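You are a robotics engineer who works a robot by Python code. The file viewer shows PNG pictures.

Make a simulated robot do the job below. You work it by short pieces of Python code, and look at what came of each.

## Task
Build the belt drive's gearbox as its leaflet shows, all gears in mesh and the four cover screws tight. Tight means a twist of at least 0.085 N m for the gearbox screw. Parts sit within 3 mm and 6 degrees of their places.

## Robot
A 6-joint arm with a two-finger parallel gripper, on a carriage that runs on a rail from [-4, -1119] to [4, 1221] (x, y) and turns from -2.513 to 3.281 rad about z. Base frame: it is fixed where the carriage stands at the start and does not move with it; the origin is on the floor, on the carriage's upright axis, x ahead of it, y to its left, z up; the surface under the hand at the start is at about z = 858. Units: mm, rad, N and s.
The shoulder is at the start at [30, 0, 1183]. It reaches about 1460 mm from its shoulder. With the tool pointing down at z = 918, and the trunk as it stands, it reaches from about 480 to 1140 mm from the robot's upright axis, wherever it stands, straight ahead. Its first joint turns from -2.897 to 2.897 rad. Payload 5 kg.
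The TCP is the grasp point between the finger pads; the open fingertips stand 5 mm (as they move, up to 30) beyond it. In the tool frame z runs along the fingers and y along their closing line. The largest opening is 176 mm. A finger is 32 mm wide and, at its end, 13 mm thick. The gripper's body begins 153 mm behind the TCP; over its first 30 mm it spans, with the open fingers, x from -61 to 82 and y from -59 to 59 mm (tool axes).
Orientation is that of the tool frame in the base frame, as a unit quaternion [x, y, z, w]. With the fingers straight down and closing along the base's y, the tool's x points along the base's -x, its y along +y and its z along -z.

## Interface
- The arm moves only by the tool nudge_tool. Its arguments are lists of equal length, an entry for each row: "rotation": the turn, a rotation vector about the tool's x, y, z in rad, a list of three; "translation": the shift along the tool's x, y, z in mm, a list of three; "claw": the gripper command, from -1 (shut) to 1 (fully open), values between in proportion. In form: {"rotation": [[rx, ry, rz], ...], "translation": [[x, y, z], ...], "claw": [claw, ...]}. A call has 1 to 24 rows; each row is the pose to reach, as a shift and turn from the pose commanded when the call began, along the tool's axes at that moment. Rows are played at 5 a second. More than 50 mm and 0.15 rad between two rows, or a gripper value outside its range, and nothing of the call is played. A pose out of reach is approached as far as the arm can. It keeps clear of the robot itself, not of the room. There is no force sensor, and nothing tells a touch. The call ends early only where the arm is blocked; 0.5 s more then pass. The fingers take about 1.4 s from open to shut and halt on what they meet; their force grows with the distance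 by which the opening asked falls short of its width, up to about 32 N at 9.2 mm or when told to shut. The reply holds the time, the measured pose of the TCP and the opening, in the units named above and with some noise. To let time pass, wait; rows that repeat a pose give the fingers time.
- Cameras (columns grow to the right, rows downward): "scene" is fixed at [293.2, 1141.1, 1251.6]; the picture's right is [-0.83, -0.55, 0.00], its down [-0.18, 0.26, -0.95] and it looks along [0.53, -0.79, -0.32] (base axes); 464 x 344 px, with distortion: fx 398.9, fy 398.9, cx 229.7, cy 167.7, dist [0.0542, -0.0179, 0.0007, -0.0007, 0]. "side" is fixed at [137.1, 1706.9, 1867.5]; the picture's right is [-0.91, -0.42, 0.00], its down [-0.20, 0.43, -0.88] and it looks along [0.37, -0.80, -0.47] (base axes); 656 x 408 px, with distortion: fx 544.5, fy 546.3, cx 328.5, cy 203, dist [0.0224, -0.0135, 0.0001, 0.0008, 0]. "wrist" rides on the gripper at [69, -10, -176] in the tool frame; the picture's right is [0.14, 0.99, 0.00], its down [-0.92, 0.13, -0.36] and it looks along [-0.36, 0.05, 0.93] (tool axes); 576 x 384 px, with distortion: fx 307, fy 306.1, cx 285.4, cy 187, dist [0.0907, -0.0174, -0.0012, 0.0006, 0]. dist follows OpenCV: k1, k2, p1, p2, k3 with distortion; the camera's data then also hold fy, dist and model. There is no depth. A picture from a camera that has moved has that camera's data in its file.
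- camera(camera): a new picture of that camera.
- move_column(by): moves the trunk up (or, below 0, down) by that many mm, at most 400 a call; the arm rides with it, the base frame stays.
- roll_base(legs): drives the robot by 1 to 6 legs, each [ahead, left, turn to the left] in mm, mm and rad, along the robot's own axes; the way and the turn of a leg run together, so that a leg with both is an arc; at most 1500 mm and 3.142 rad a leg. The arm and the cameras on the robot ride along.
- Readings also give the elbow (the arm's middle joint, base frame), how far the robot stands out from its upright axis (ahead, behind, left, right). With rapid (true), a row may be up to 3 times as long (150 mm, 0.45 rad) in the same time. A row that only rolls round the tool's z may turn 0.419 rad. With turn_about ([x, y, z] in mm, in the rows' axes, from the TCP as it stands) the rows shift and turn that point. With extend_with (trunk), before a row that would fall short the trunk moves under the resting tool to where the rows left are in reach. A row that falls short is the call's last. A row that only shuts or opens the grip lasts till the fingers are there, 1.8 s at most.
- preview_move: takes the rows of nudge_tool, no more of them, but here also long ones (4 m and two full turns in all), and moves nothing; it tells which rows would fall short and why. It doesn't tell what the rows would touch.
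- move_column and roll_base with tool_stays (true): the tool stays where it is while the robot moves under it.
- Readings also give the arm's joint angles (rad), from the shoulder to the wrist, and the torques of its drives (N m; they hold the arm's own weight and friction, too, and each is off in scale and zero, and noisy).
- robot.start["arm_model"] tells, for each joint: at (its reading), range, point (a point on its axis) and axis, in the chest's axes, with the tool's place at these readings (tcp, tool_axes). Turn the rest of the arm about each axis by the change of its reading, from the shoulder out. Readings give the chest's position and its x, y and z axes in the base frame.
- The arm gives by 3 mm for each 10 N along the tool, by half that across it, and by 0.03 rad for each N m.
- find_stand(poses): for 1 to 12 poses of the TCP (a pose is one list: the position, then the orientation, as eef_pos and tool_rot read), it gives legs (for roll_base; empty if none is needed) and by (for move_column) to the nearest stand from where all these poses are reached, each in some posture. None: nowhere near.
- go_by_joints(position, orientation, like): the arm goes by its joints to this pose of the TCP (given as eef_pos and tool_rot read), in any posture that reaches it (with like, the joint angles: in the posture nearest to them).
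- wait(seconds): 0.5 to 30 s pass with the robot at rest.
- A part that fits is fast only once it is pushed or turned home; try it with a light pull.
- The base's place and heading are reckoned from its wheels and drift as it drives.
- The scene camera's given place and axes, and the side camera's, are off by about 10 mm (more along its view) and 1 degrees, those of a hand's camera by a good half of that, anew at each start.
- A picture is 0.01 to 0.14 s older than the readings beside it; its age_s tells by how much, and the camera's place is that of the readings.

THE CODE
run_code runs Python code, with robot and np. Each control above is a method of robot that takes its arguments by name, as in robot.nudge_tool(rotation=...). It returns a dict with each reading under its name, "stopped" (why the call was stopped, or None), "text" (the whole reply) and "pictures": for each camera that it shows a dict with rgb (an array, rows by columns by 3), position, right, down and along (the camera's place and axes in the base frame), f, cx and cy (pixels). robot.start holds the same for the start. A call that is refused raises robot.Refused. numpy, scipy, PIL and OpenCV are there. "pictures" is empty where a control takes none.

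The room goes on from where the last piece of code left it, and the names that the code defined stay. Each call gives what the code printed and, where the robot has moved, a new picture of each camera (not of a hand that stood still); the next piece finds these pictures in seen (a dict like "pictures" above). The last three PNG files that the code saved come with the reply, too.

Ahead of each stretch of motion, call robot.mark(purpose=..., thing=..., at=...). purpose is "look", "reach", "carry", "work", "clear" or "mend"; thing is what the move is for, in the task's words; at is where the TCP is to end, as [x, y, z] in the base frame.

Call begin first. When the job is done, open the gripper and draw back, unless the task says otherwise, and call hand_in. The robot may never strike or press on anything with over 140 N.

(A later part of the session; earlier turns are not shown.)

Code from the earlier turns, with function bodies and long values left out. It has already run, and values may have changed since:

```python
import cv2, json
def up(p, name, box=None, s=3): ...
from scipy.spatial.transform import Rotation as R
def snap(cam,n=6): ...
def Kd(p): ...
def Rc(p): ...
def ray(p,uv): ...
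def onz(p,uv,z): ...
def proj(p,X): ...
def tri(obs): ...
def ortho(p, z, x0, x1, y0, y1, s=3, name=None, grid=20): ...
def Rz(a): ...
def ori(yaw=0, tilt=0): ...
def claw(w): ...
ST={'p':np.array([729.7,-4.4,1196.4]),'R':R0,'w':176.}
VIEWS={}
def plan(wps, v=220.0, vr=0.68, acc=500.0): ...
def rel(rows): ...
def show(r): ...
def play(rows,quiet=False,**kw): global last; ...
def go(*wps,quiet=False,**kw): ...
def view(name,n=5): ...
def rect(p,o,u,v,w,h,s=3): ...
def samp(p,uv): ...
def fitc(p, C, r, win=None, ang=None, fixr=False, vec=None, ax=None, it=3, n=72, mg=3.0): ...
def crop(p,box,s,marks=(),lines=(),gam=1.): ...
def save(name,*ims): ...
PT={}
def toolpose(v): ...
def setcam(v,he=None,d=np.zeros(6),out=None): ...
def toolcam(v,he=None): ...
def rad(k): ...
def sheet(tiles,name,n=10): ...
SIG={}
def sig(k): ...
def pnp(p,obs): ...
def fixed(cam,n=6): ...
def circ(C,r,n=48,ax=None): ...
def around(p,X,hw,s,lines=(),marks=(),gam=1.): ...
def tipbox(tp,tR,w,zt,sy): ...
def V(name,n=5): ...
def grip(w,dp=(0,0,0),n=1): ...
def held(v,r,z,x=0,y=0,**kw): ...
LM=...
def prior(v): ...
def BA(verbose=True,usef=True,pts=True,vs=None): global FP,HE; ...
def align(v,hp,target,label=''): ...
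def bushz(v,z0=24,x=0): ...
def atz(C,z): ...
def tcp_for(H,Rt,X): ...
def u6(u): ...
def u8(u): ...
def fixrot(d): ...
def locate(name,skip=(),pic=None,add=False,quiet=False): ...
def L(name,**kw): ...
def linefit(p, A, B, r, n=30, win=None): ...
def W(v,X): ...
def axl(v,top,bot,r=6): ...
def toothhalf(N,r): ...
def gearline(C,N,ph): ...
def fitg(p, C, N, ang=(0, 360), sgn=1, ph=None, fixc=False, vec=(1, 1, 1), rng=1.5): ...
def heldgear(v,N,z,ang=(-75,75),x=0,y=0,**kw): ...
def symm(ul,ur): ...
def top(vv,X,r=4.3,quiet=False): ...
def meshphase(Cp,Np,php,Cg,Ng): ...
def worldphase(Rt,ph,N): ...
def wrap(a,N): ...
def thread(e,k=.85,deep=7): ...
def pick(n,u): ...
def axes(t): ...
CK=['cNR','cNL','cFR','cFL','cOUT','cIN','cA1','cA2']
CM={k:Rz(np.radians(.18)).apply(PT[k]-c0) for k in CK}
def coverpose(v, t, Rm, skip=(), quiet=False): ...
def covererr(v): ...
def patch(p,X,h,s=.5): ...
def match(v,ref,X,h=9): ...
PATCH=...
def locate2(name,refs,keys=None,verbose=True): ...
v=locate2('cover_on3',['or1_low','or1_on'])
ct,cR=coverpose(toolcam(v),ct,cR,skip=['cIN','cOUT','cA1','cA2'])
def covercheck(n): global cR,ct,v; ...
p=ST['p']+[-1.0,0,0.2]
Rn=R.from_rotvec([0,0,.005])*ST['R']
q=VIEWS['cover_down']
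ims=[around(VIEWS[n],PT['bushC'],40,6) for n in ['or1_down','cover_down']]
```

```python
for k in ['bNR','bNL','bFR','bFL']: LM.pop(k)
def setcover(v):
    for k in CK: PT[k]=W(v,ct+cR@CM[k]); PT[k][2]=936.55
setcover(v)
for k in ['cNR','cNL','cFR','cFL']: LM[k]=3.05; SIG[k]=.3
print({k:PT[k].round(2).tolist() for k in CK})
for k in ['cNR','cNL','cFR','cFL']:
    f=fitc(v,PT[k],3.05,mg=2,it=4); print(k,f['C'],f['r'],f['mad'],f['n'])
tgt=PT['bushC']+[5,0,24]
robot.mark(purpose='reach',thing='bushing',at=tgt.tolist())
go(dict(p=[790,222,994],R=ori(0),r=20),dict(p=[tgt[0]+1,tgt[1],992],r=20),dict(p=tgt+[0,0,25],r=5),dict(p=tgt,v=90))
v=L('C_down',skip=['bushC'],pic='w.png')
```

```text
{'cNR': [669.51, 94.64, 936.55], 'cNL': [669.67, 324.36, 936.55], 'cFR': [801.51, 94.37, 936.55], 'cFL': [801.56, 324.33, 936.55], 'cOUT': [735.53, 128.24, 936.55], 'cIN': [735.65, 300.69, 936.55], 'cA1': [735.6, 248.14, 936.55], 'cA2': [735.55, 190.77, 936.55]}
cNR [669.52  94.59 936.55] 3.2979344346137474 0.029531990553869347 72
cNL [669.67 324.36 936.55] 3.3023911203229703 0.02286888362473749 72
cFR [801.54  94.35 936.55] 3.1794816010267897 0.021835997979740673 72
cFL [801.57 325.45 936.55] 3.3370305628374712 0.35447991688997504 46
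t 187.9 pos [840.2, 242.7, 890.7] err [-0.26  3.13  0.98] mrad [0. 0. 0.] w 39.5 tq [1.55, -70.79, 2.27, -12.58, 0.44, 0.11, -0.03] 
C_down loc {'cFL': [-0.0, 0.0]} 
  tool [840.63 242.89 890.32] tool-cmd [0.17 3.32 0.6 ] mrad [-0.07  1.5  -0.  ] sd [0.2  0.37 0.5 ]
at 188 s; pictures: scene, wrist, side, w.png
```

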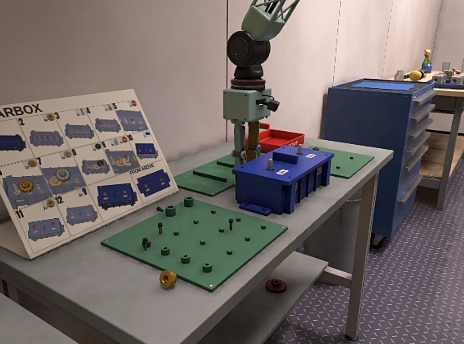

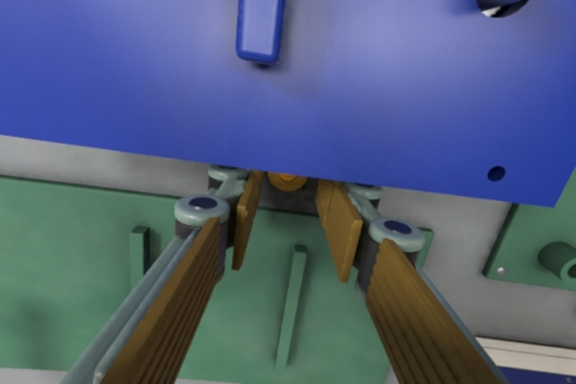

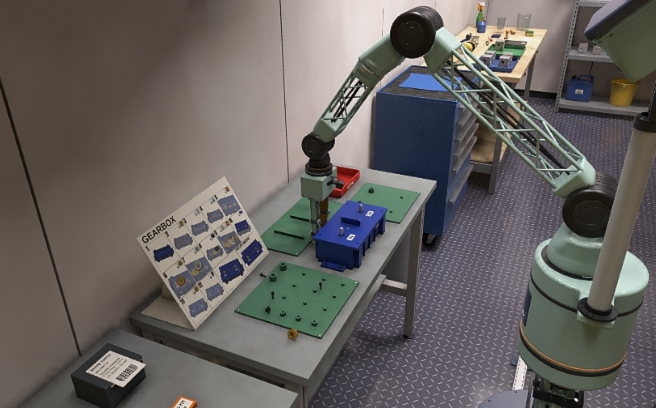

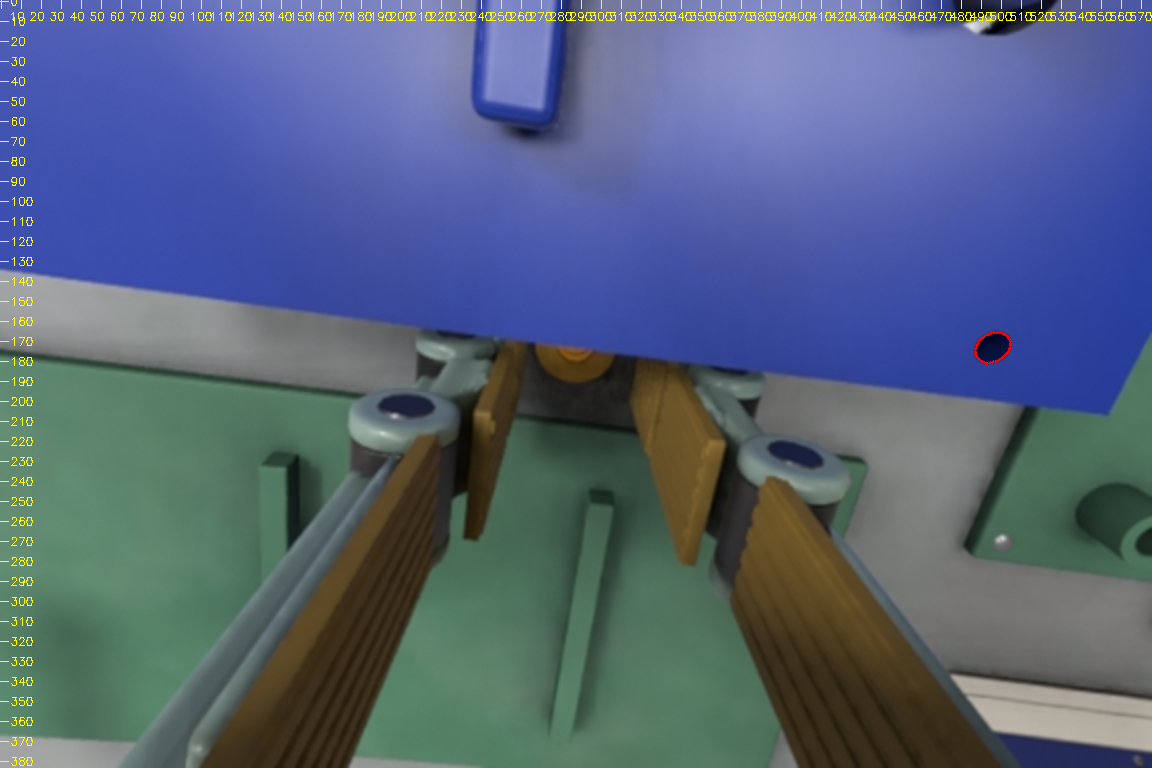

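```python
LM.pop('bushC')
for k in ['cNR','cNL','cFR','cFL']: LM[k]=3.25
grip(14,dp=(0,-2.5,-.3))
robot.mark(purpose='carry',thing='bushing',at=[740.6,127.5,1009])
go(dict(p=[842,238,1020],r=30),dict(p=[740.6,128.5,1022],r=12),dict(p=[740.6,128.5,1009],v=60))
v=L('C_low',pic='w.png'); v=locate2('C_low',['or1_low','or1_on'])
C,Cz=bushz(v,24,5)
```

```text
t 188.6 pos [841.0, 239.0, 890.7] err [0.54 1.93 1.28] mrad [0. 0. 0.] w 28.0 tq [1.16, -68.64, 2.68, -12.82, 0.38, 0.06, 0.06] 
t 191.1 pos [740.8, 126.5, 1010.0] err [ 0.2 -2.   1. ] mrad [0. 0. 0.] w 28.0 tq [1.97, -57.88, 2.24, -13.06, 0.28, 0.28, 0.0] 
C_low loc {'k1': [-0.1, -0.1], 'p3': [0.1, -0.1], 'cNR': [0.0, -0.1], 'cNL': [0.3, 0.1], 'cFL': [-0.2, -0.1]} 
  tool [ 740.1   127.58 1010.14] tool-cmd [-0.5  -0.92  1.14] mrad [0.17 1.23 0.19] sd [0.17 0.2  0.31]
C_low {'q2': (2, [0.3, -0.2]), 'q3': (2, [-0.0, -0.0]), 'q4': (2, [0.1, 0.0]), 'q6': (1, [0.3, 0.0]), 'q9': (2, [-0.1, 0.0])} 
  tool [ 740.21  127.82 1009.44] tool-cmd [-0.39 -0.68  0.44] mrad [1.32 1.79 0.47] sd [0.15 0.19 0.16 0.62 0.9  0.43]
bush in hand [ 5.37 -0.12 24.  ] r 13.73 6.58 by size [ 3.13  0.35 30.93]
at 191 s; pictures: scene, wrist, side, w.png
```

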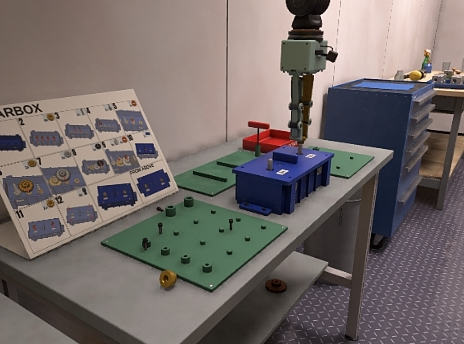

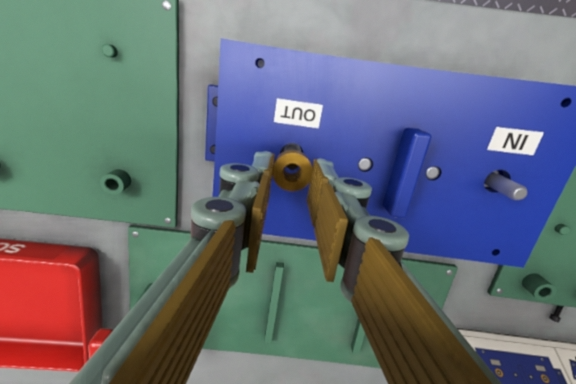

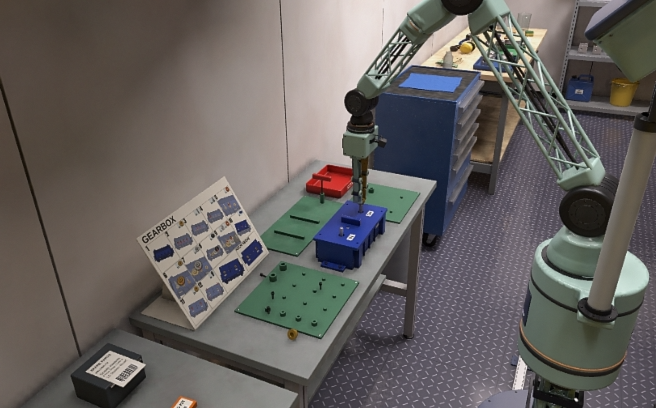

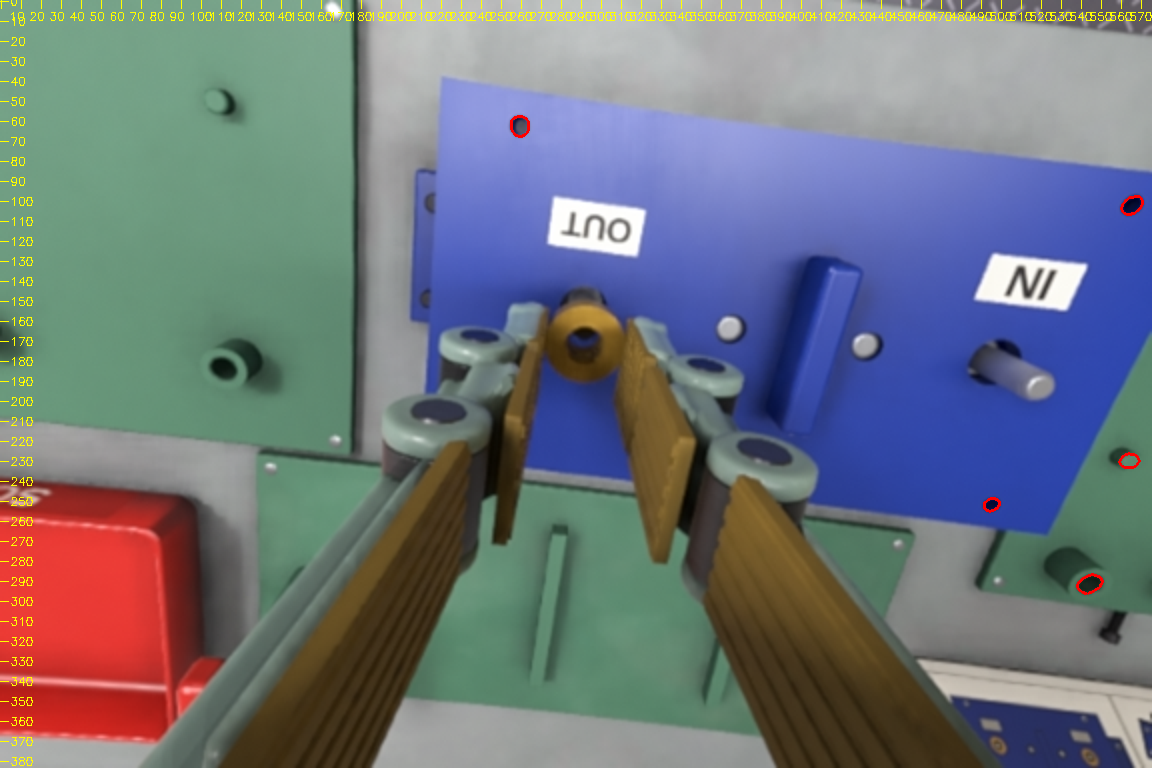

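```python
vf=VIEWS['cover_free']
fo=top(vf,[735.6,127.5,963.2],5.0); fi=top(vf,[736.4,300.3,963.4],5.0)
fi2=top(v,[736.4,300.3,963.4],5.0)
print(tri([(vf,fi['uv']),(v,fi2['uv'])]))
tc=toolcam(v)
g=fitc(tc,[5.3,0,24.6],14,vec=[1,0,-1],ang=[(-55,55),(125,235)]); print(g['C'],g['r'],g['mad'])
f=fitc(tc,g['C'],6.3,vec=[-1,-.5,0]); print(f['C'],f['r'],f['mad'])
H=(g['C']+f['C'])/2
save('c.png',around(tc,H,32,12,lines=[circ(H,14),circ(H,6.2),circ(H+[0,0,16],6.2)]),around(vf,fo['C'],32,12,lines=[circ(fo['C'],fo['r']),circ(fo['C']-[0,0,1],6),circ(PT['cOUT'],9.7)]))
e=align(v,H+[0,0,16],fo['C'])
```

```text
top [735.4  127.47 963.2 ] 4.69 0.04
top [736.15 300.32 963.4 ] 4.43 0.07
top [735.94 300.08 963.4 ] 4.76 0.13
(array([736.15, 300.43, 963.06]), [0.12, 0.12])
[ 5.4   0.01 24.6 ] 13.924398348975258 0.060290255542958526
[ 4.94 -0.18 24.6 ] 6.590424389696503 0.13034504818306392
 part at [734.97 127.78 968.85] to go [ 0.44 -0.31 -5.65]
at 191 s; pictures: c.png
```

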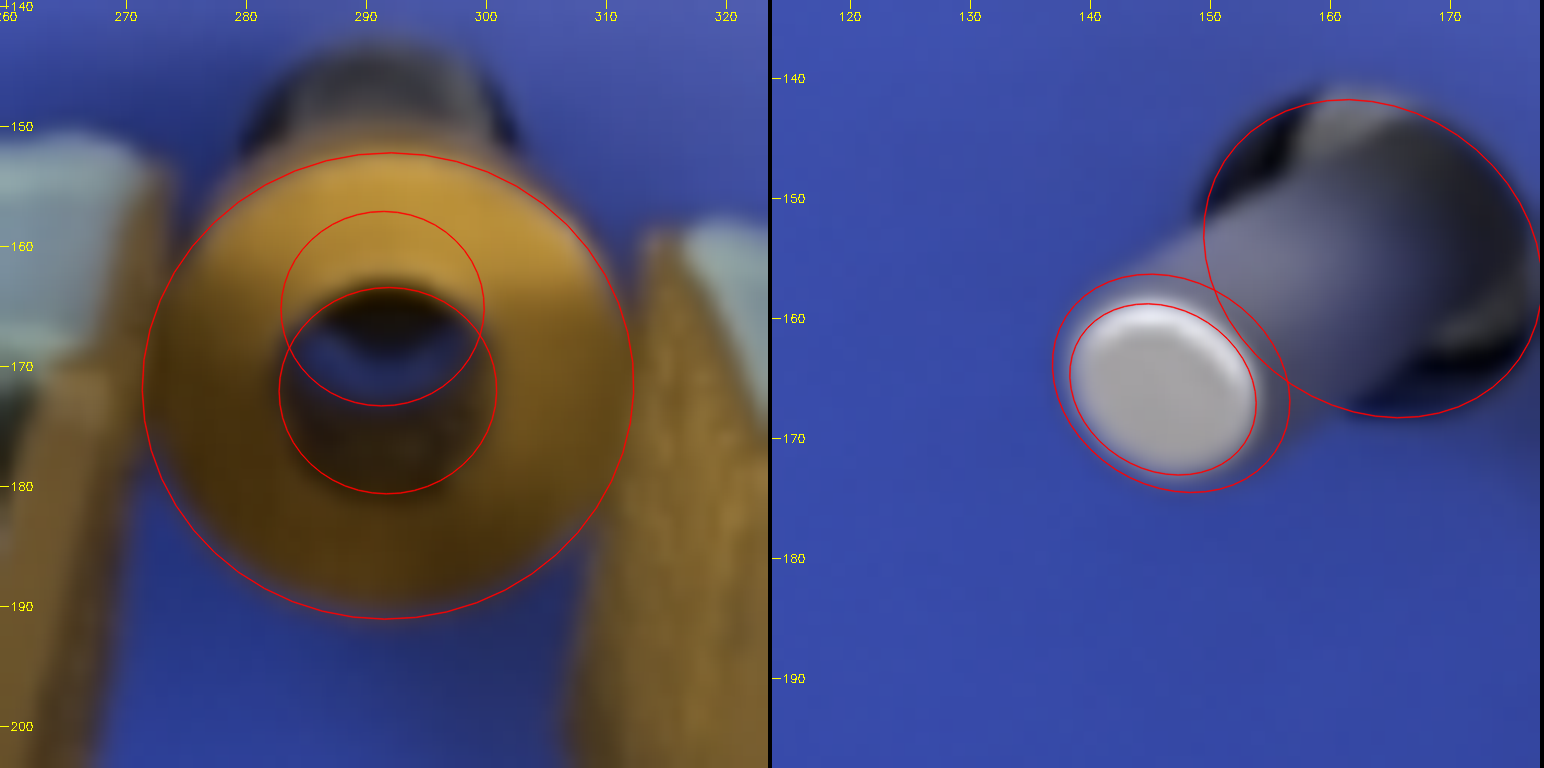

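```python
thread(e,deep=12)
v=L('C_on'); v=locate2('C_on',['or1_low','or1_on'])
def bushH(v,H):
    tc=toolcam(v)
    g=fitc(tc,H,14,vec=[1,0,-1],ang=[(-55,55),(125,235)]); print('flange',g['C'],round(g['r'],2),round(g['mad'],2)); return g['C']
H2=bushH(v,H); align(v,H2+[0,0,16],PT['cOUT'])
save('c.png',around(toolcam(v),H,32,12,lines=[circ(H,14),circ(H,6.2)]))
```

```text
t 192.5 pos [740.4, 126.7, 991.8] err [-0.57 -1.54  0.45] mrad [0. 2. 0.] w 28.0 tq [2.0, -60.86, 2.11, -13.53, 0.2, 0.12, -0.03] 
C_on loc {'f1': [0.0, -0.0], 'f2': [0.2, -0.0], 'k1': [0.1, 0.1], 'cNR': [-0.0, 0.0], 'cFL': [-0.1, -0.0]} 
  tool [740.7  127.42 991.81] tool-cmd [-0.27 -0.82  0.46] mrad [ 0.7   2.04 -0.4 ] sd [0.15 0.17 0.28]
C_on {'q2': (2, [0.3, -0.1]), 'q3': (2, [0.0, 0.1]), 'q4': (2, [0.2, 0.0]), 'q6': (1, [0.4, 0.0]), 'q9': (2, [-0.1, 0.1])} 
  tool [740.85 127.52 991.31] tool-cmd [-0.12 -0.72 -0.03] mrad [1.87 2.13 0.44] sd [0.14 0.16 0.19 0.59 0.99 0.42]
flange [ 5.31  0.04 24.6 ] 14.05 0.07
 part at [735.45 127.63 950.72] to go [  0.08   0.61 -14.17]
at 193 s; pictures: scene, wrist, side, c.png
```

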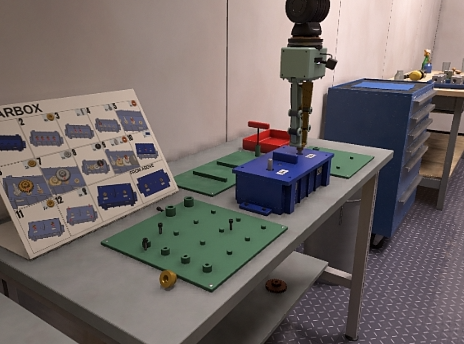

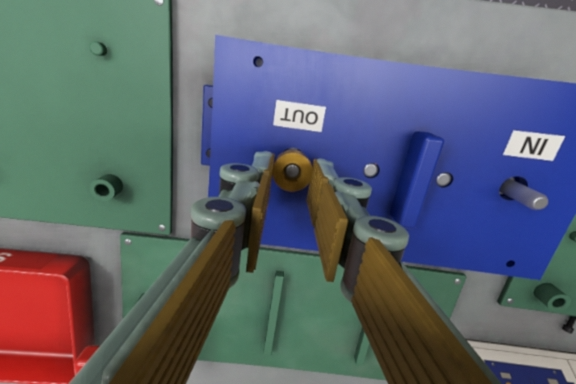

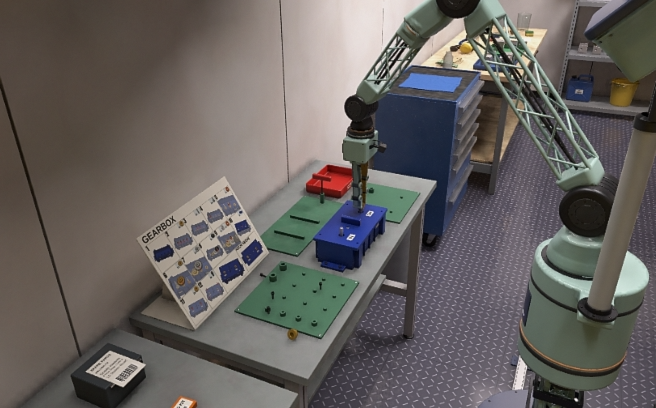

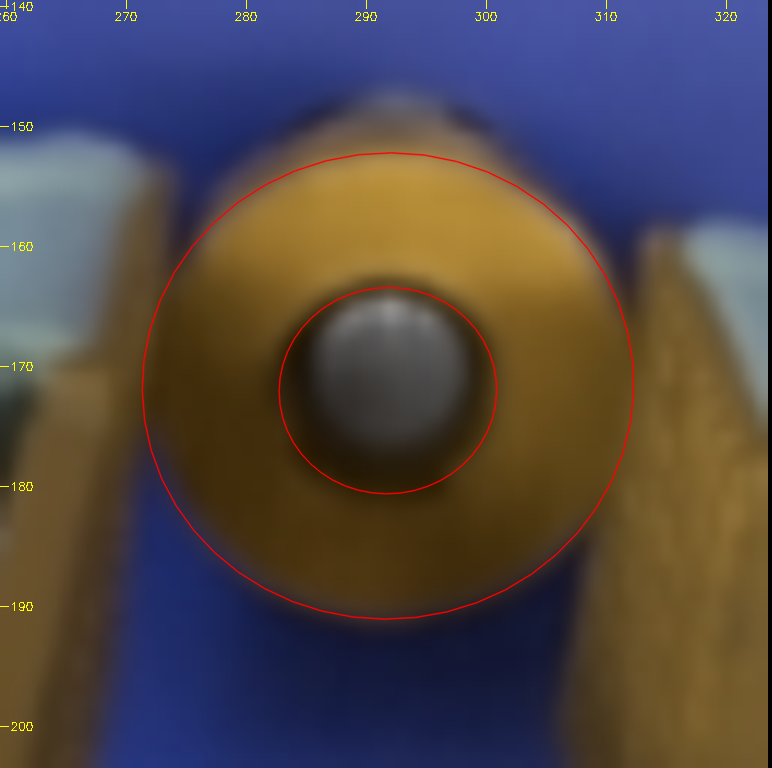

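```python
robot.mark(purpose='work',thing='bushing',at=[741,127.6,969.1])
go(dict(p=ST['p']+[.2,.1,-11],v=45,r=0),dict(p=ST['p']+[.2,.1,-24.5],v=18))
def wloc(n,refs=('or1_low','or1_on'),**kw):
    # localise on fixed landmarks only, then measure the cover
    view(n); v=locate(n,skip=['cNR','cNL','cFR','cFL'],quiet=True); v=locate2(n,list(refs)); return v
v=L('C_in'); v=locate2('C_in',['or1_low','or1_on'])
H3=bushH(v,H2); align(v,H3+[0,0,8],PT['cOUT'])
for k in ['cNR','cNL','cFR','cFL']:
    f=fitc(v,PT[k],3.25,mg=2,it=4)
    if f: print(k,f['C']-PT['b'+k[1:]],round(f['r'],2),round(f['mad'],2),f['n'])
save('c.png',around(toolcam(v),H,32,12,lines=[circ(H3,14),circ(H3,6.2)]))
```

```text
t 193.9 pos [740.0, 128.7, 969.7] err [-1.17  0.36  2.85] mrad [ 0. -2.  0.] w 28.0 tq [-0.16, -56.33, 2.16, -9.71, 0.76, 0.61, -0.08] 
C_in loc {'cNR': [-0.0, -0.1], 'cFL': [-0.0, 0.1]} 
  tool [740.71 128.15 969.74] tool-cmd [-0.46 -0.19  2.89] mrad [ 0.1  -0.52 -0.13] sd [0.15 0.17 0.3 ]
C_in {'q2': (2, [0.1, 0.0]), 'q3': (2, [-0.1, -0.1]), 'q4': (2, [0.1, -0.0]), 'q6': (1, [0.2, 0.0])} 
  tool [740.72 128.3  969.04] tool-cmd [-0.45 -0.04  2.2 ] mrad [ 2.63 -0.17  0.29] sd [0.13 0.18 0.18 0.65 0.99 0.52]
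flange [ 5.4  -0.28 24.6 ] 14.32 0.22
 part at [735.33 128.1  936.44] to go [0.21 0.14 0.11]
cNR [-0.32  0.85 10.15] 3.34 0.05 72
cNL [ 0.43  1.38 10.18] 4.55 0.31 50
cFR [-0.49  2.07 10.14] 3.32 0.2 51
cFL [-1.22  0.77 10.15] 3.2 0.04 72
at 194 s; pictures: scene, wrist, side, c.png
```

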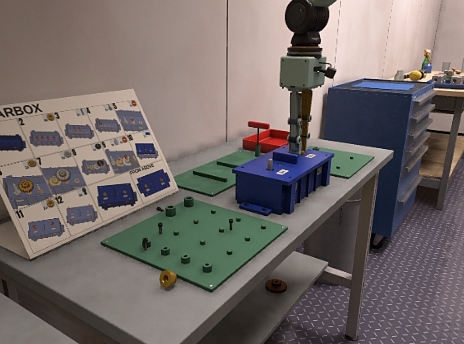

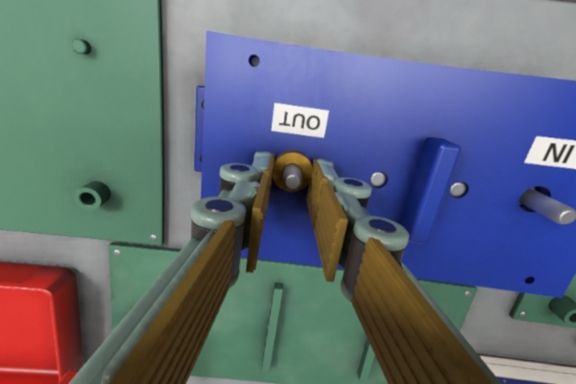

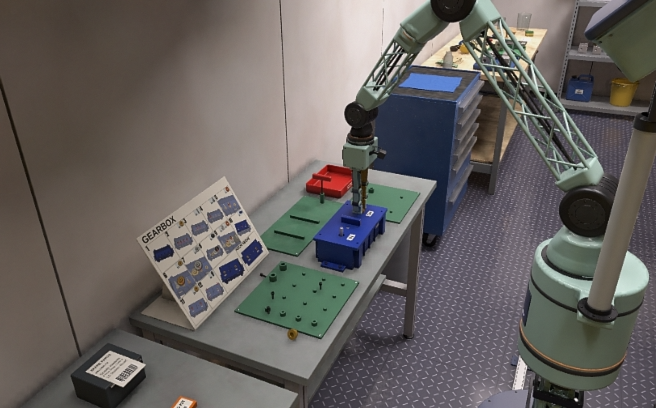

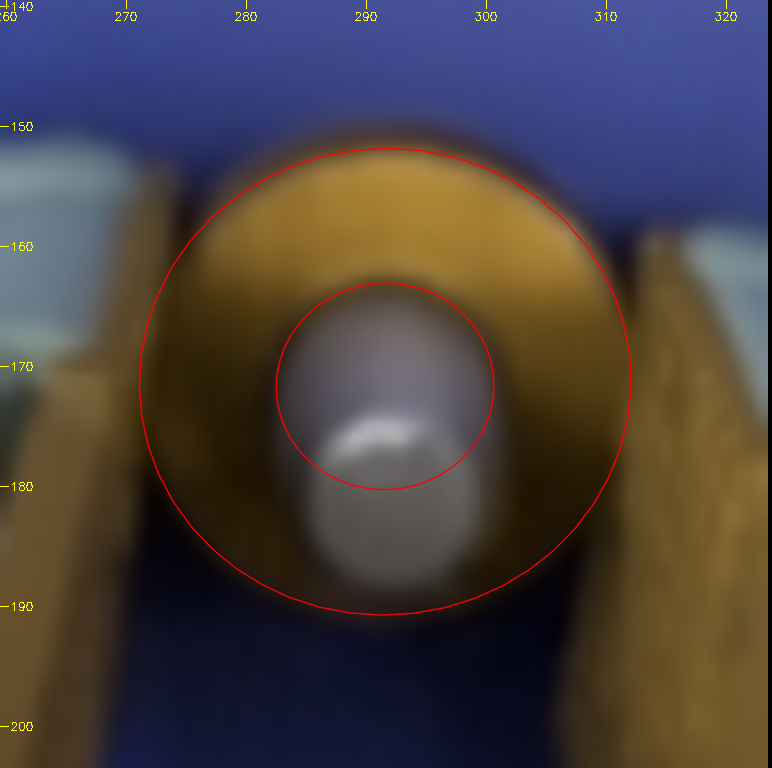

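```python
play([(ST['p']+[.3,-.8,2.0],ST['R'],14)])
def covermeas(n,refs=('or1_low','or1_on'),keys=('cNR','cNL','cFR','cFL')):
    if n not in VIEWS: view(n)
    v=locate(n,skip=['cNR','cNL','cFR','cFL'],quiet=True); v=locate2(n,list(refs)); out={}
    for k in keys:
        uv=proj(v,circ(PT[k],4.5,8))
        if uv.min()<1 or uv[:,0].max()>574 or uv[:,1].max()>382: continue
        f=fitc(v,PT[k],3.25,mg=2,it=4)
        if f and f['mad']<.12 and abs(f['r']-3.25)<.3: print(k,'- boss',(f['C']-PT['b'+k[1:]])[:2],round(f['r'],2),round(f['mad'],2),f['n']); out[k]=f['C']
    return v,out
v,o=covermeas('C_in2')
# bushing F in the earlier pictures
ims=[]
for n in ['E_down','D_down','E_held','white_down']:
    q=VIEWS[n]; X=np.array([702,712,863.7]); print(n,q['cmd']['p'],proj(q,X))
    ims.append(around(q,X,36,6))
save('c.png',*ims)
```

```text
t 194.3 pos [739.8, 128.6, 969.7] err [-1.67  1.06  0.85] mrad [0. 0. 0.] w 28.0 tq [3.2, -60.54, 2.6, -11.23, 0.17, 0.53, 0.02] 
C_in2 {'q2': (2, [0.0, 0.0]), 'q3': (2, [-0.2, -0.1]), 'q4': (2, [0.0, -0.0]), 'q6': (1, [0.1, 0.0])} 
  tool [740.52 128.75 969.41] tool-cmd [-0.95  1.21  0.56] mrad [0.75 0.94 0.56] sd [0.19 0.3  0.24 0.87 1.11 0.69]
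cNR - boss [-0.41  1.12] 3.36 0.04 72
cFL - boss [-1.09  1.25] 3.21 0.05 72
E_down [831.64 730.34 889.72] [[483.38 176.65]]
D_down [901.6 604.1 897.3] [[507.49 327.44]]
E_held [831.64 729.34 888.92] [[482.51 178.37]]
white_down [769.21 583.16 898.3 ] [[407.47 -58.21]]
at 194 s; pictures: scene, wrist, side, c.png
```

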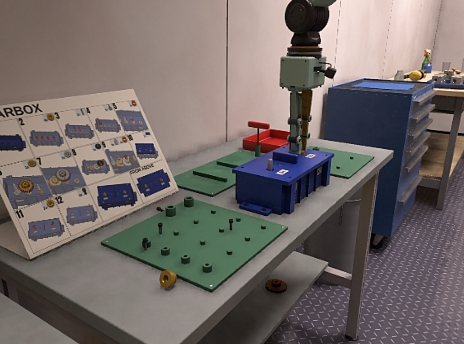

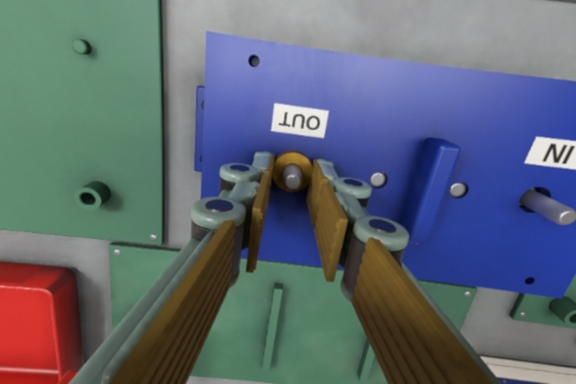

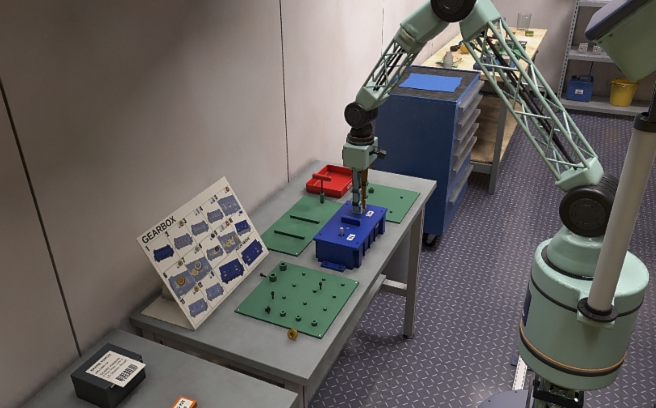

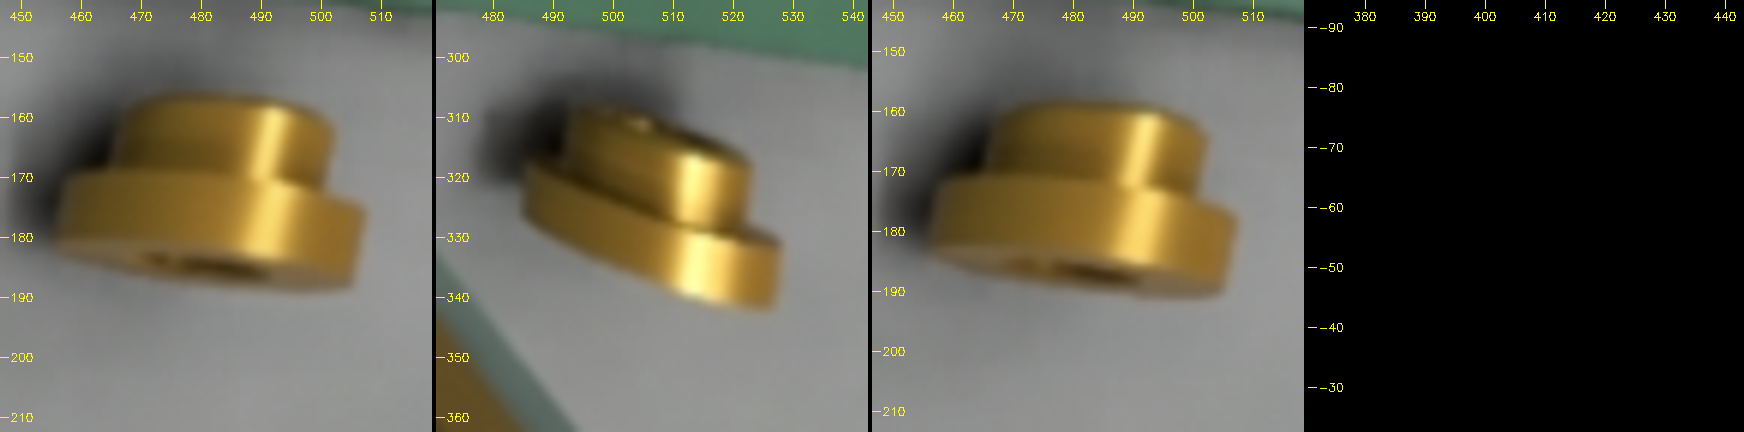

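```python
ims=[]
for n in ['C_in2','C_on','C_low']:
    q=VIEWS[n]; f=fitc(q,PT['cNR'],3.25,mg=2,it=4); X=f['C']
    ims.append(around(q,X,9,28,gam=.6,lines=[circ(X,3.2),circ(X-[0,0,10],3.2),circ(PT['bNR'],3)]))
save('c.png',*ims)
ims=[]
for n in ['C_in2','C_on','C_low']:
    q=VIEWS[n]; ims.append(around(q,PT['cNR'],9,28,gam=.6))
save('d.png',*ims)
q=VIEWS['or1_low']; print(q['position']); save('e.png',*[around(VIEWS[n],PT['bNR'],14,20,gam=.7) for n in ['or1_low','black_low','h4_low']])
```

```text
[ 665.55  176.93 1148.55]
at 194 s; pictures: c.png, d.png, e.png
```

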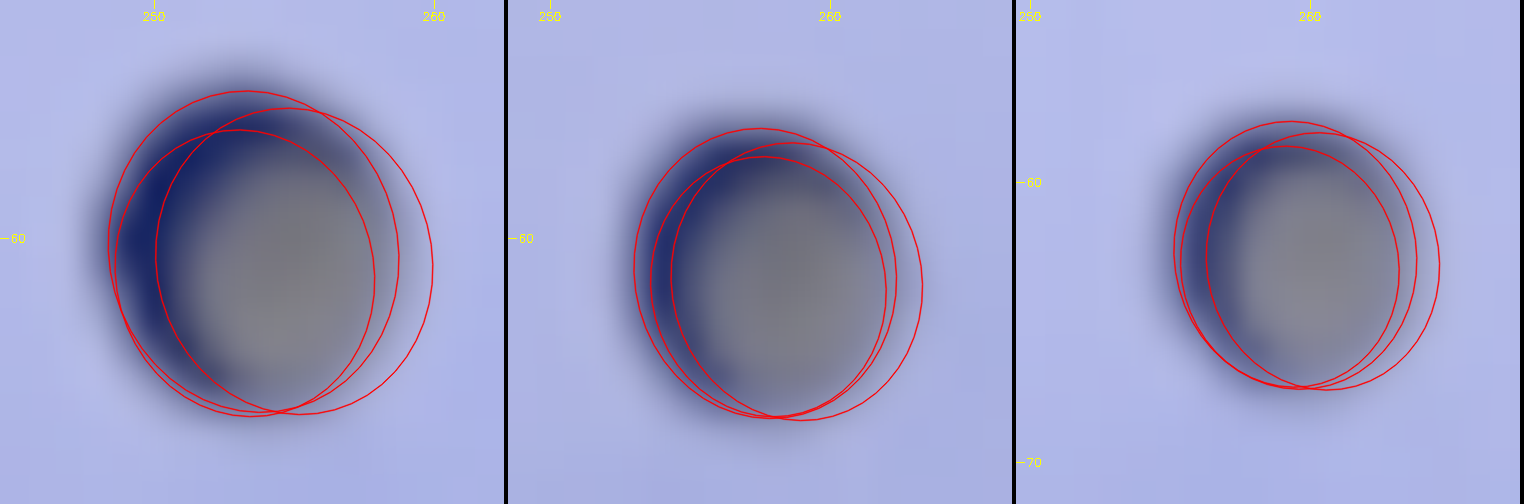

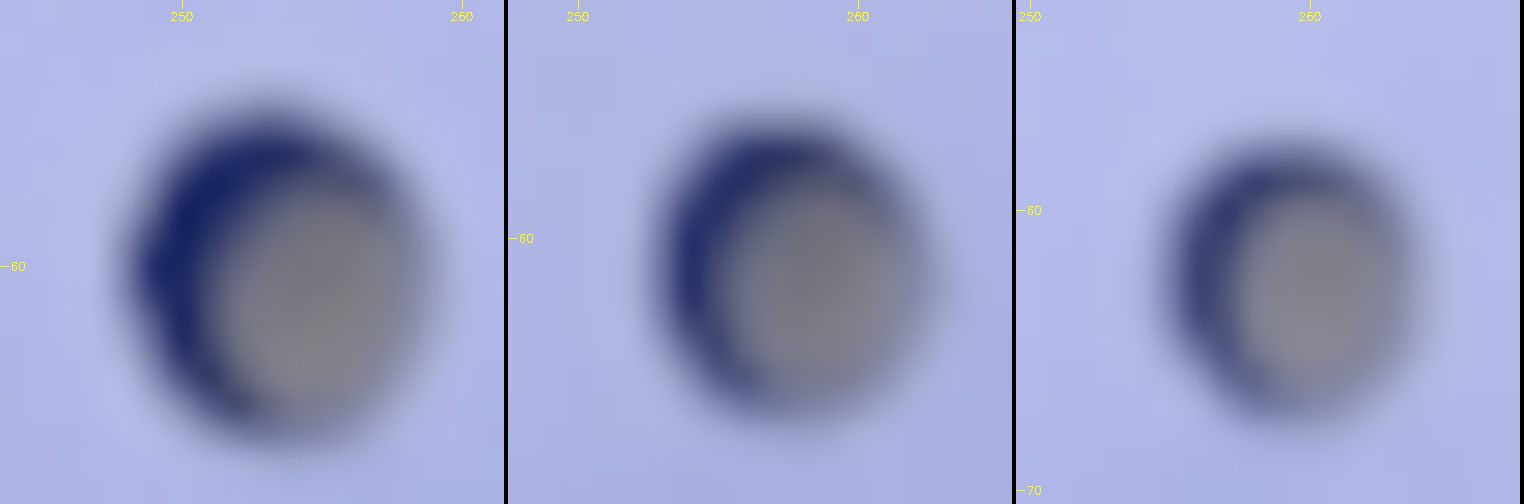

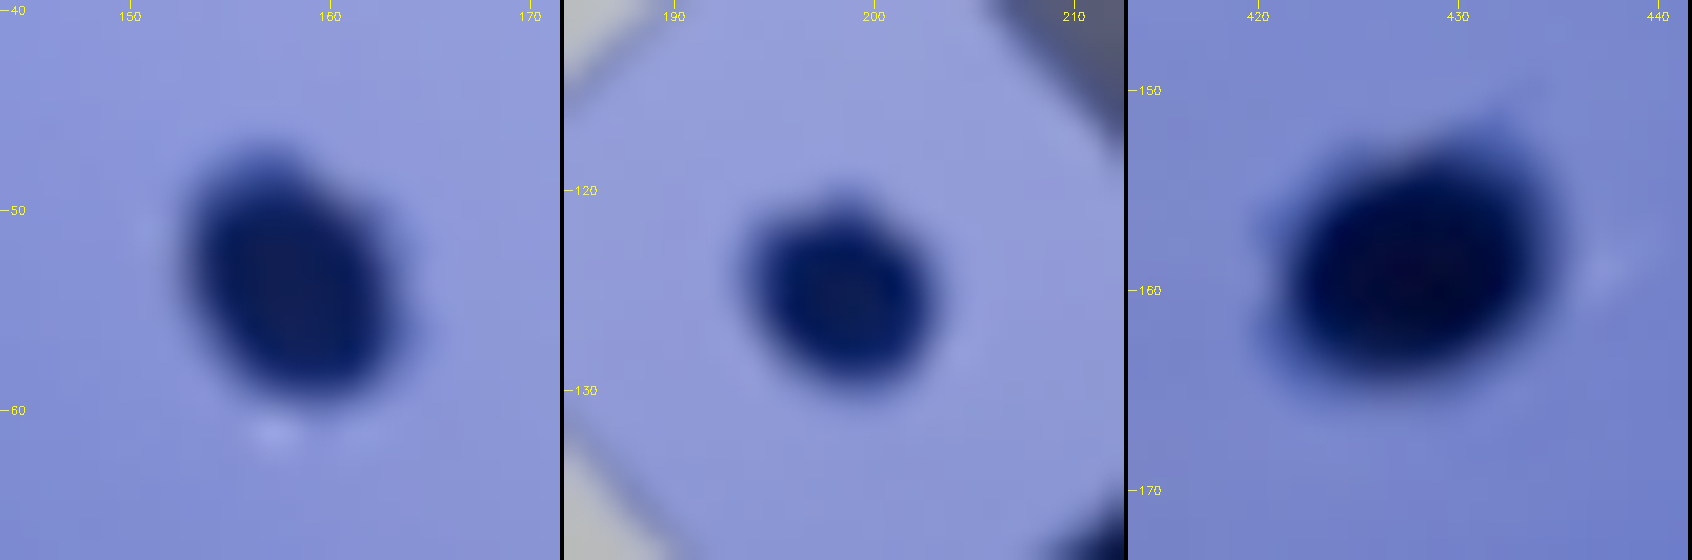

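```python
play([(ST['p']+[.3,-.7,.3],ST['R'],14)])
v,o=covermeas('C_in3')
q=v; save('d.png',around(q,PT['cNR'],9,28,gam=.6))
```

```text
t 195.1 pos [739.9, 128.5, 970.2] err [-1.87  1.66  1.05] mrad [ 0. -2.  0.] w 28.0 tq [4.41, -60.68, 2.48, -13.65, -0.15, -0.45, -0.19] 
C_in3 {'q2': (2, [0.0, 0.2]), 'q3': (2, [-0.2, -0.1]), 'q4': (2, [0.1, -0.1]), 'q6': (1, [0.1, 0.0])} 
  tool [740.32 128.82 969.74] tool-cmd [-1.45  1.98  0.59] mrad [ 1.75 -1.03 -1.57] sd [0.19 0.3  0.24 0.88 1.11 0.71]
cNR - boss [-0.49  1.51] 3.37 0.05 72
cFL - boss [-1.33  1.06] 3.2 0.04 72
at 195 s; pictures: scene, wrist, side, d.png
```

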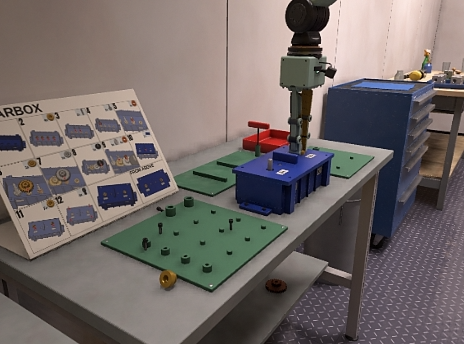

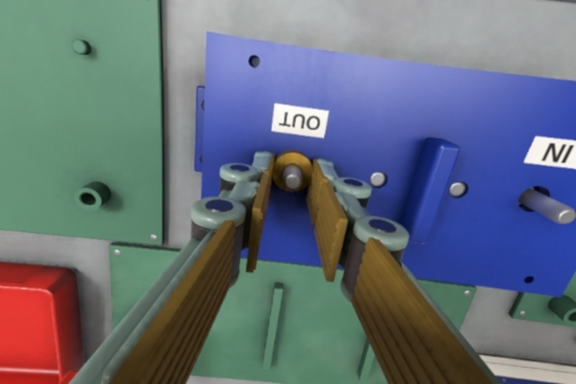

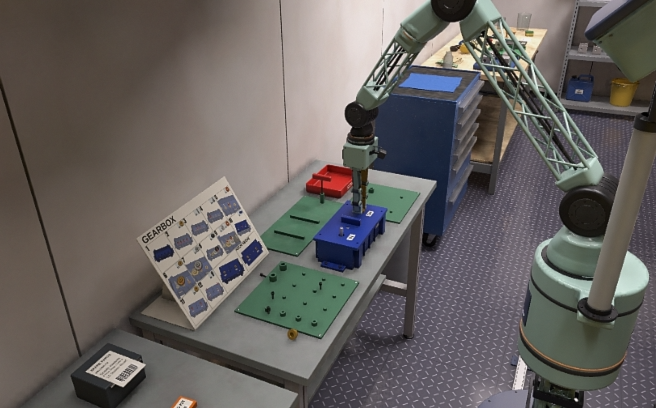

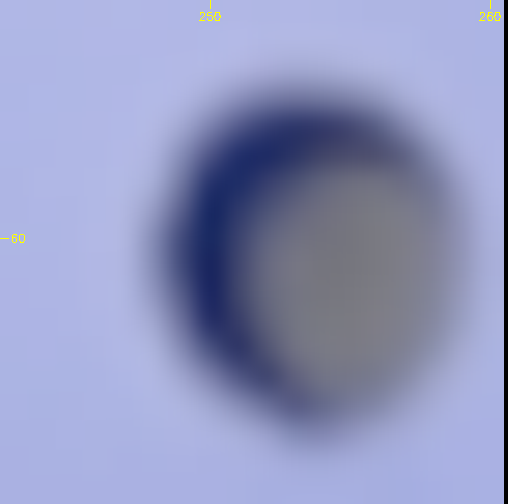

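```python
play([(ST['p']+[.1,-.9,.2],ST['R'],14)])
v,o=covermeas('C_in4')
q=v; save('d.png',around(q,PT['cNR'],9,28,gam=.6))
print(PATCH)
```

```text
t 195.5 pos [740.0, 128.4, 970.1] err [-1.87  2.46  0.75] mrad [ 0. -2.  0.] w 28.0 tq [6.69, -60.01, 1.66, -13.24, -1.16, -0.54, 0.16] 
C_in4 {'q2': (2, [0.0, 0.1]), 'q3': (2, [-0.1, -0.1]), 'q4': (2, [-0.1, 0.0]), 'q6': (1, [0.1, 0.0])} 
  tool [740.57 128.36 969.75] tool-cmd [-1.3   2.42  0.4 ] mrad [ 1.14 -1.   -0.76] sd [0.19 0.29 0.24 0.87 1.11 0.69]
cNR - boss [-0.34  0.94] 3.34 0.02 72
cFL - boss [-1.08  1.03] 3.21 0.07 72
{'q1': [631, 413, 856.5], 'q2': [900, 413, 856.5], 'q3': [858, 1, 856.5], 'q4': [876, -39, 856.5], 'q5': [1042, -39, 856.5], 'q6': [805.7, -49.5, 875.4], 'q7': [632, 2, 856.5], 'q8': [1040, 350, 856.5], 'q9': [876.9, 448.2, 875.4], 'q10': [732, 449, 862], 'q11': [802, 448.5, 862]}
at 196 s; pictures: scene, wrist, side, d.png
```

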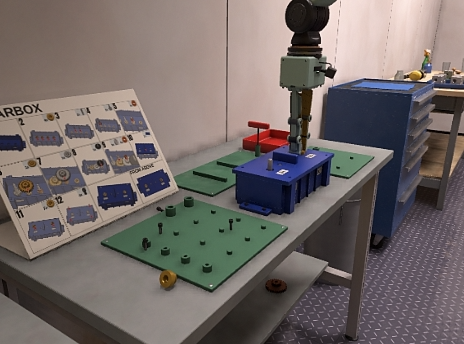

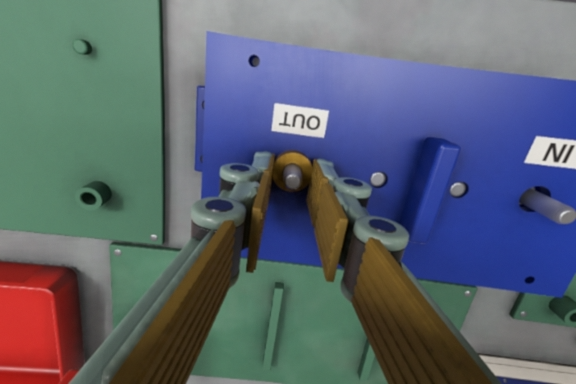

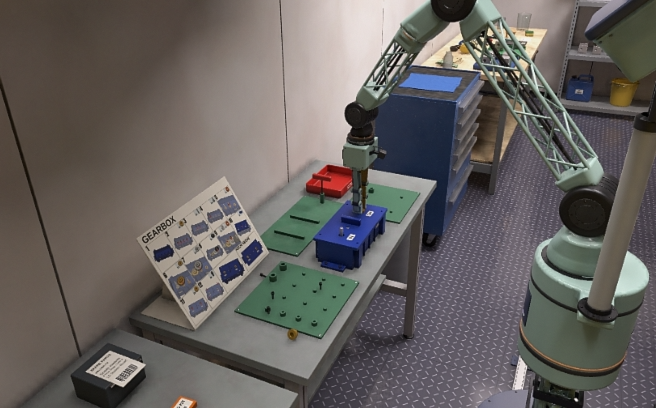

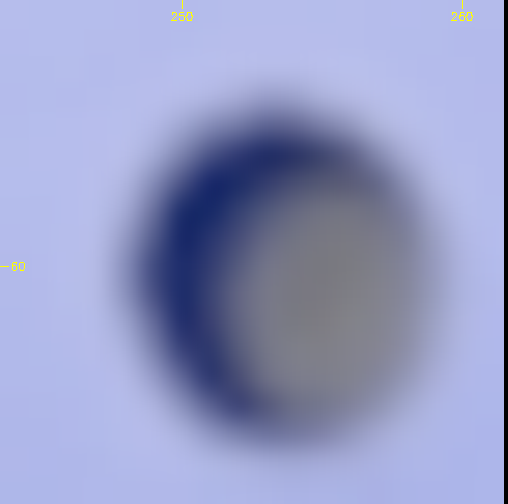

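```python
play([(ST['p']+[.1,-1.0,0],ST['R'],14)])
v,o=covermeas('C_in5')
q=v; save('d.png',around(q,PT['cNR'],9,28,gam=.6))
```

```text
t 196.1 pos [741.9, 126.6, 970.4] err [-0.07  1.66  1.05] mrad [ 4.  2. -2.] w 28.0 tq [5.57, -61.08, 1.93, -14.25, -0.63, -0.84, -0.1] 
C_in5 {'q2': (2, [0.1, -0.1]), 'q3': (2, [-0.2, -0.1]), 'q4': (2, [-0.0, 0.1]), 'q6': (1, [0.2, 0.0])} 
  tool [741.21 127.19 970.07] tool-cmd [-0.76  2.25  0.73] mrad [ 4.19  0.98 -1.42] sd [0.19 0.29 0.24 0.87 1.11 0.69]
cNR - boss [ 0.15 -0.25] 3.36 0.04 72
cFL - boss [-0.79  0.04] 3.24 0.05 72
at 196 s; pictures: scene, wrist, side, d.png
```

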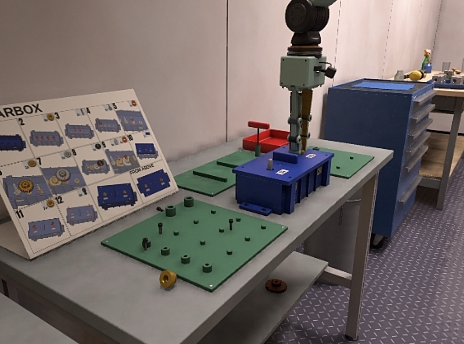

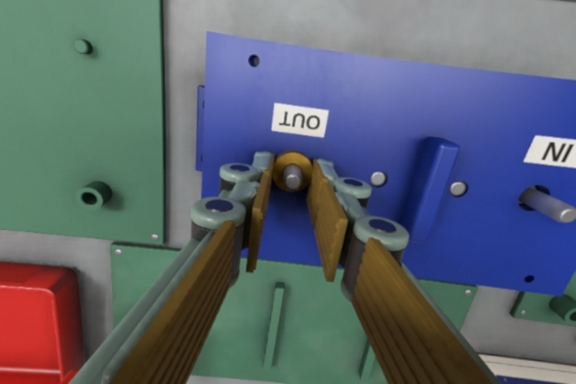

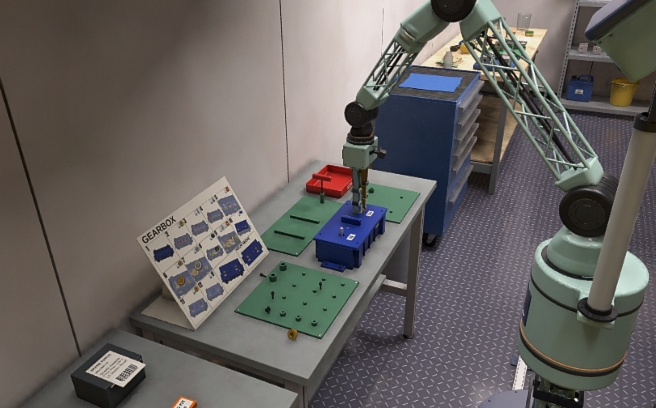

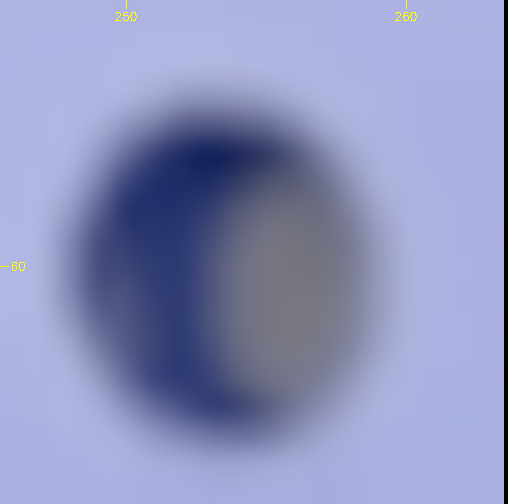

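```python
def bushlines(C,a):
    a=np.array(a,float); a/=np.linalg.norm(a); e1=np.cross(a,[0,0,1.]) if abs(a[2])<.9 else np.cross(a,[1,0,0.]); e1/=np.linalg.norm(e1); e2=np.cross(a,e1)
    return [circ(C,14,ax=(e1,e2)),circ(C+8*a,14,ax=(e1,e2)),circ(C+8*a,9.4,ax=(e1,e2)),circ(C+16*a,9.4,ax=(e1,e2)),circ(C,6.2,ax=(e1,e2))]
def bushmask(p,C,a,box,s=6):
    x0,y0,x1,y1=box; m=np.zeros(((y1-y0)*s,(x1-x0)*s),np.uint8); Ls=bushlines(C,a)
    for A,B in((0,1),(2,3)):
        P=(proj(p,np.vstack([Ls[A],Ls[B]]))-[x0,y0]+.5)*s-.5
        cv2.fillConvexPoly(m,cv2.convexHull(np.round(P*16).astype(np.int32)),255,cv2.LINE_AA,4)
    return cv2.GaussianBlur(cv2.resize(m.astype(np.float32)/255,(x1-x0,y1-y0),interpolation=cv2.INTER_AREA),(0,0),.8)
def yellow(p,box):
    x0,y0,x1,y1=box; I=p['f32'][y0:y1,x0:x1]; y=(I[...,0]-I[...,2])/(I.sum(-1)/3+25); return np.clip(y/.6,0,1)
obs=[]
for n in ['E_down','D_down']:
    q=VIEWS[n]; u=proj(q,[702,712,863.7])[0].astype(int); box=(u[0]-36,u[1]-30,u[0]+36,u[1]+30); obs.append((q,box,yellow(q,box)))
def fn(x):
    a=np.array([np.sin(x[3]/50),-np.cos(x[3]/50),x[4]/50]); return np.concatenate([(bushmask(q,x[:3],a,b)-y).ravel() for q,b,y in obs]+[[(x[2]-863.6)*3,x[4]*.5]])
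def lsq(fn,x0,h=.15,it=12):
    x=np.array(x0,float); h=np.broadcast_to(h,x.shape)
    for _ in range(it):
        r=fn(x); J=np.stack([(fn(x+h[i]*np.eye(len(x))[i])-fn(x-h[i]*np.eye(len(x))[i]))/(2*h[i]) for i in range(len(x))],1)
        d=-np.linalg.solve(J.T@J+1e-6*np.eye(len(x)),J.T@r); x+=d
        if abs(d).max()<.01: break
    return x
x=lsq(fn,[702,717.7,863.7,0,0]); FC=x[:3]; Fa=np.array([np.sin(x[3]/50),-np.cos(x[3]/50),x[4]/50]); print(FC,Fa,np.degrees(x[3]/50))
sc=fixed('scene'); sd_=fixed('side')
save('c.png',*[around(q,FC+8*Fa,32,8,lines=bushlines(FC,Fa)) for q,b,y in obs],around(sc,FC+8*Fa,16,16,lines=bushlines(FC,Fa)))
ortho(sd_,849.5,500,1100,550,1100,s=1.5,name='o.png',grid=50); up(sd_,'s.png',box=(0,150,400,408),s=3)
```

```text
[702.56 716.55 863.18] [ 0.06 -1.   -0.11] 3.534523240544025
at 196 s; pictures: c.png, o.png, s.png
```

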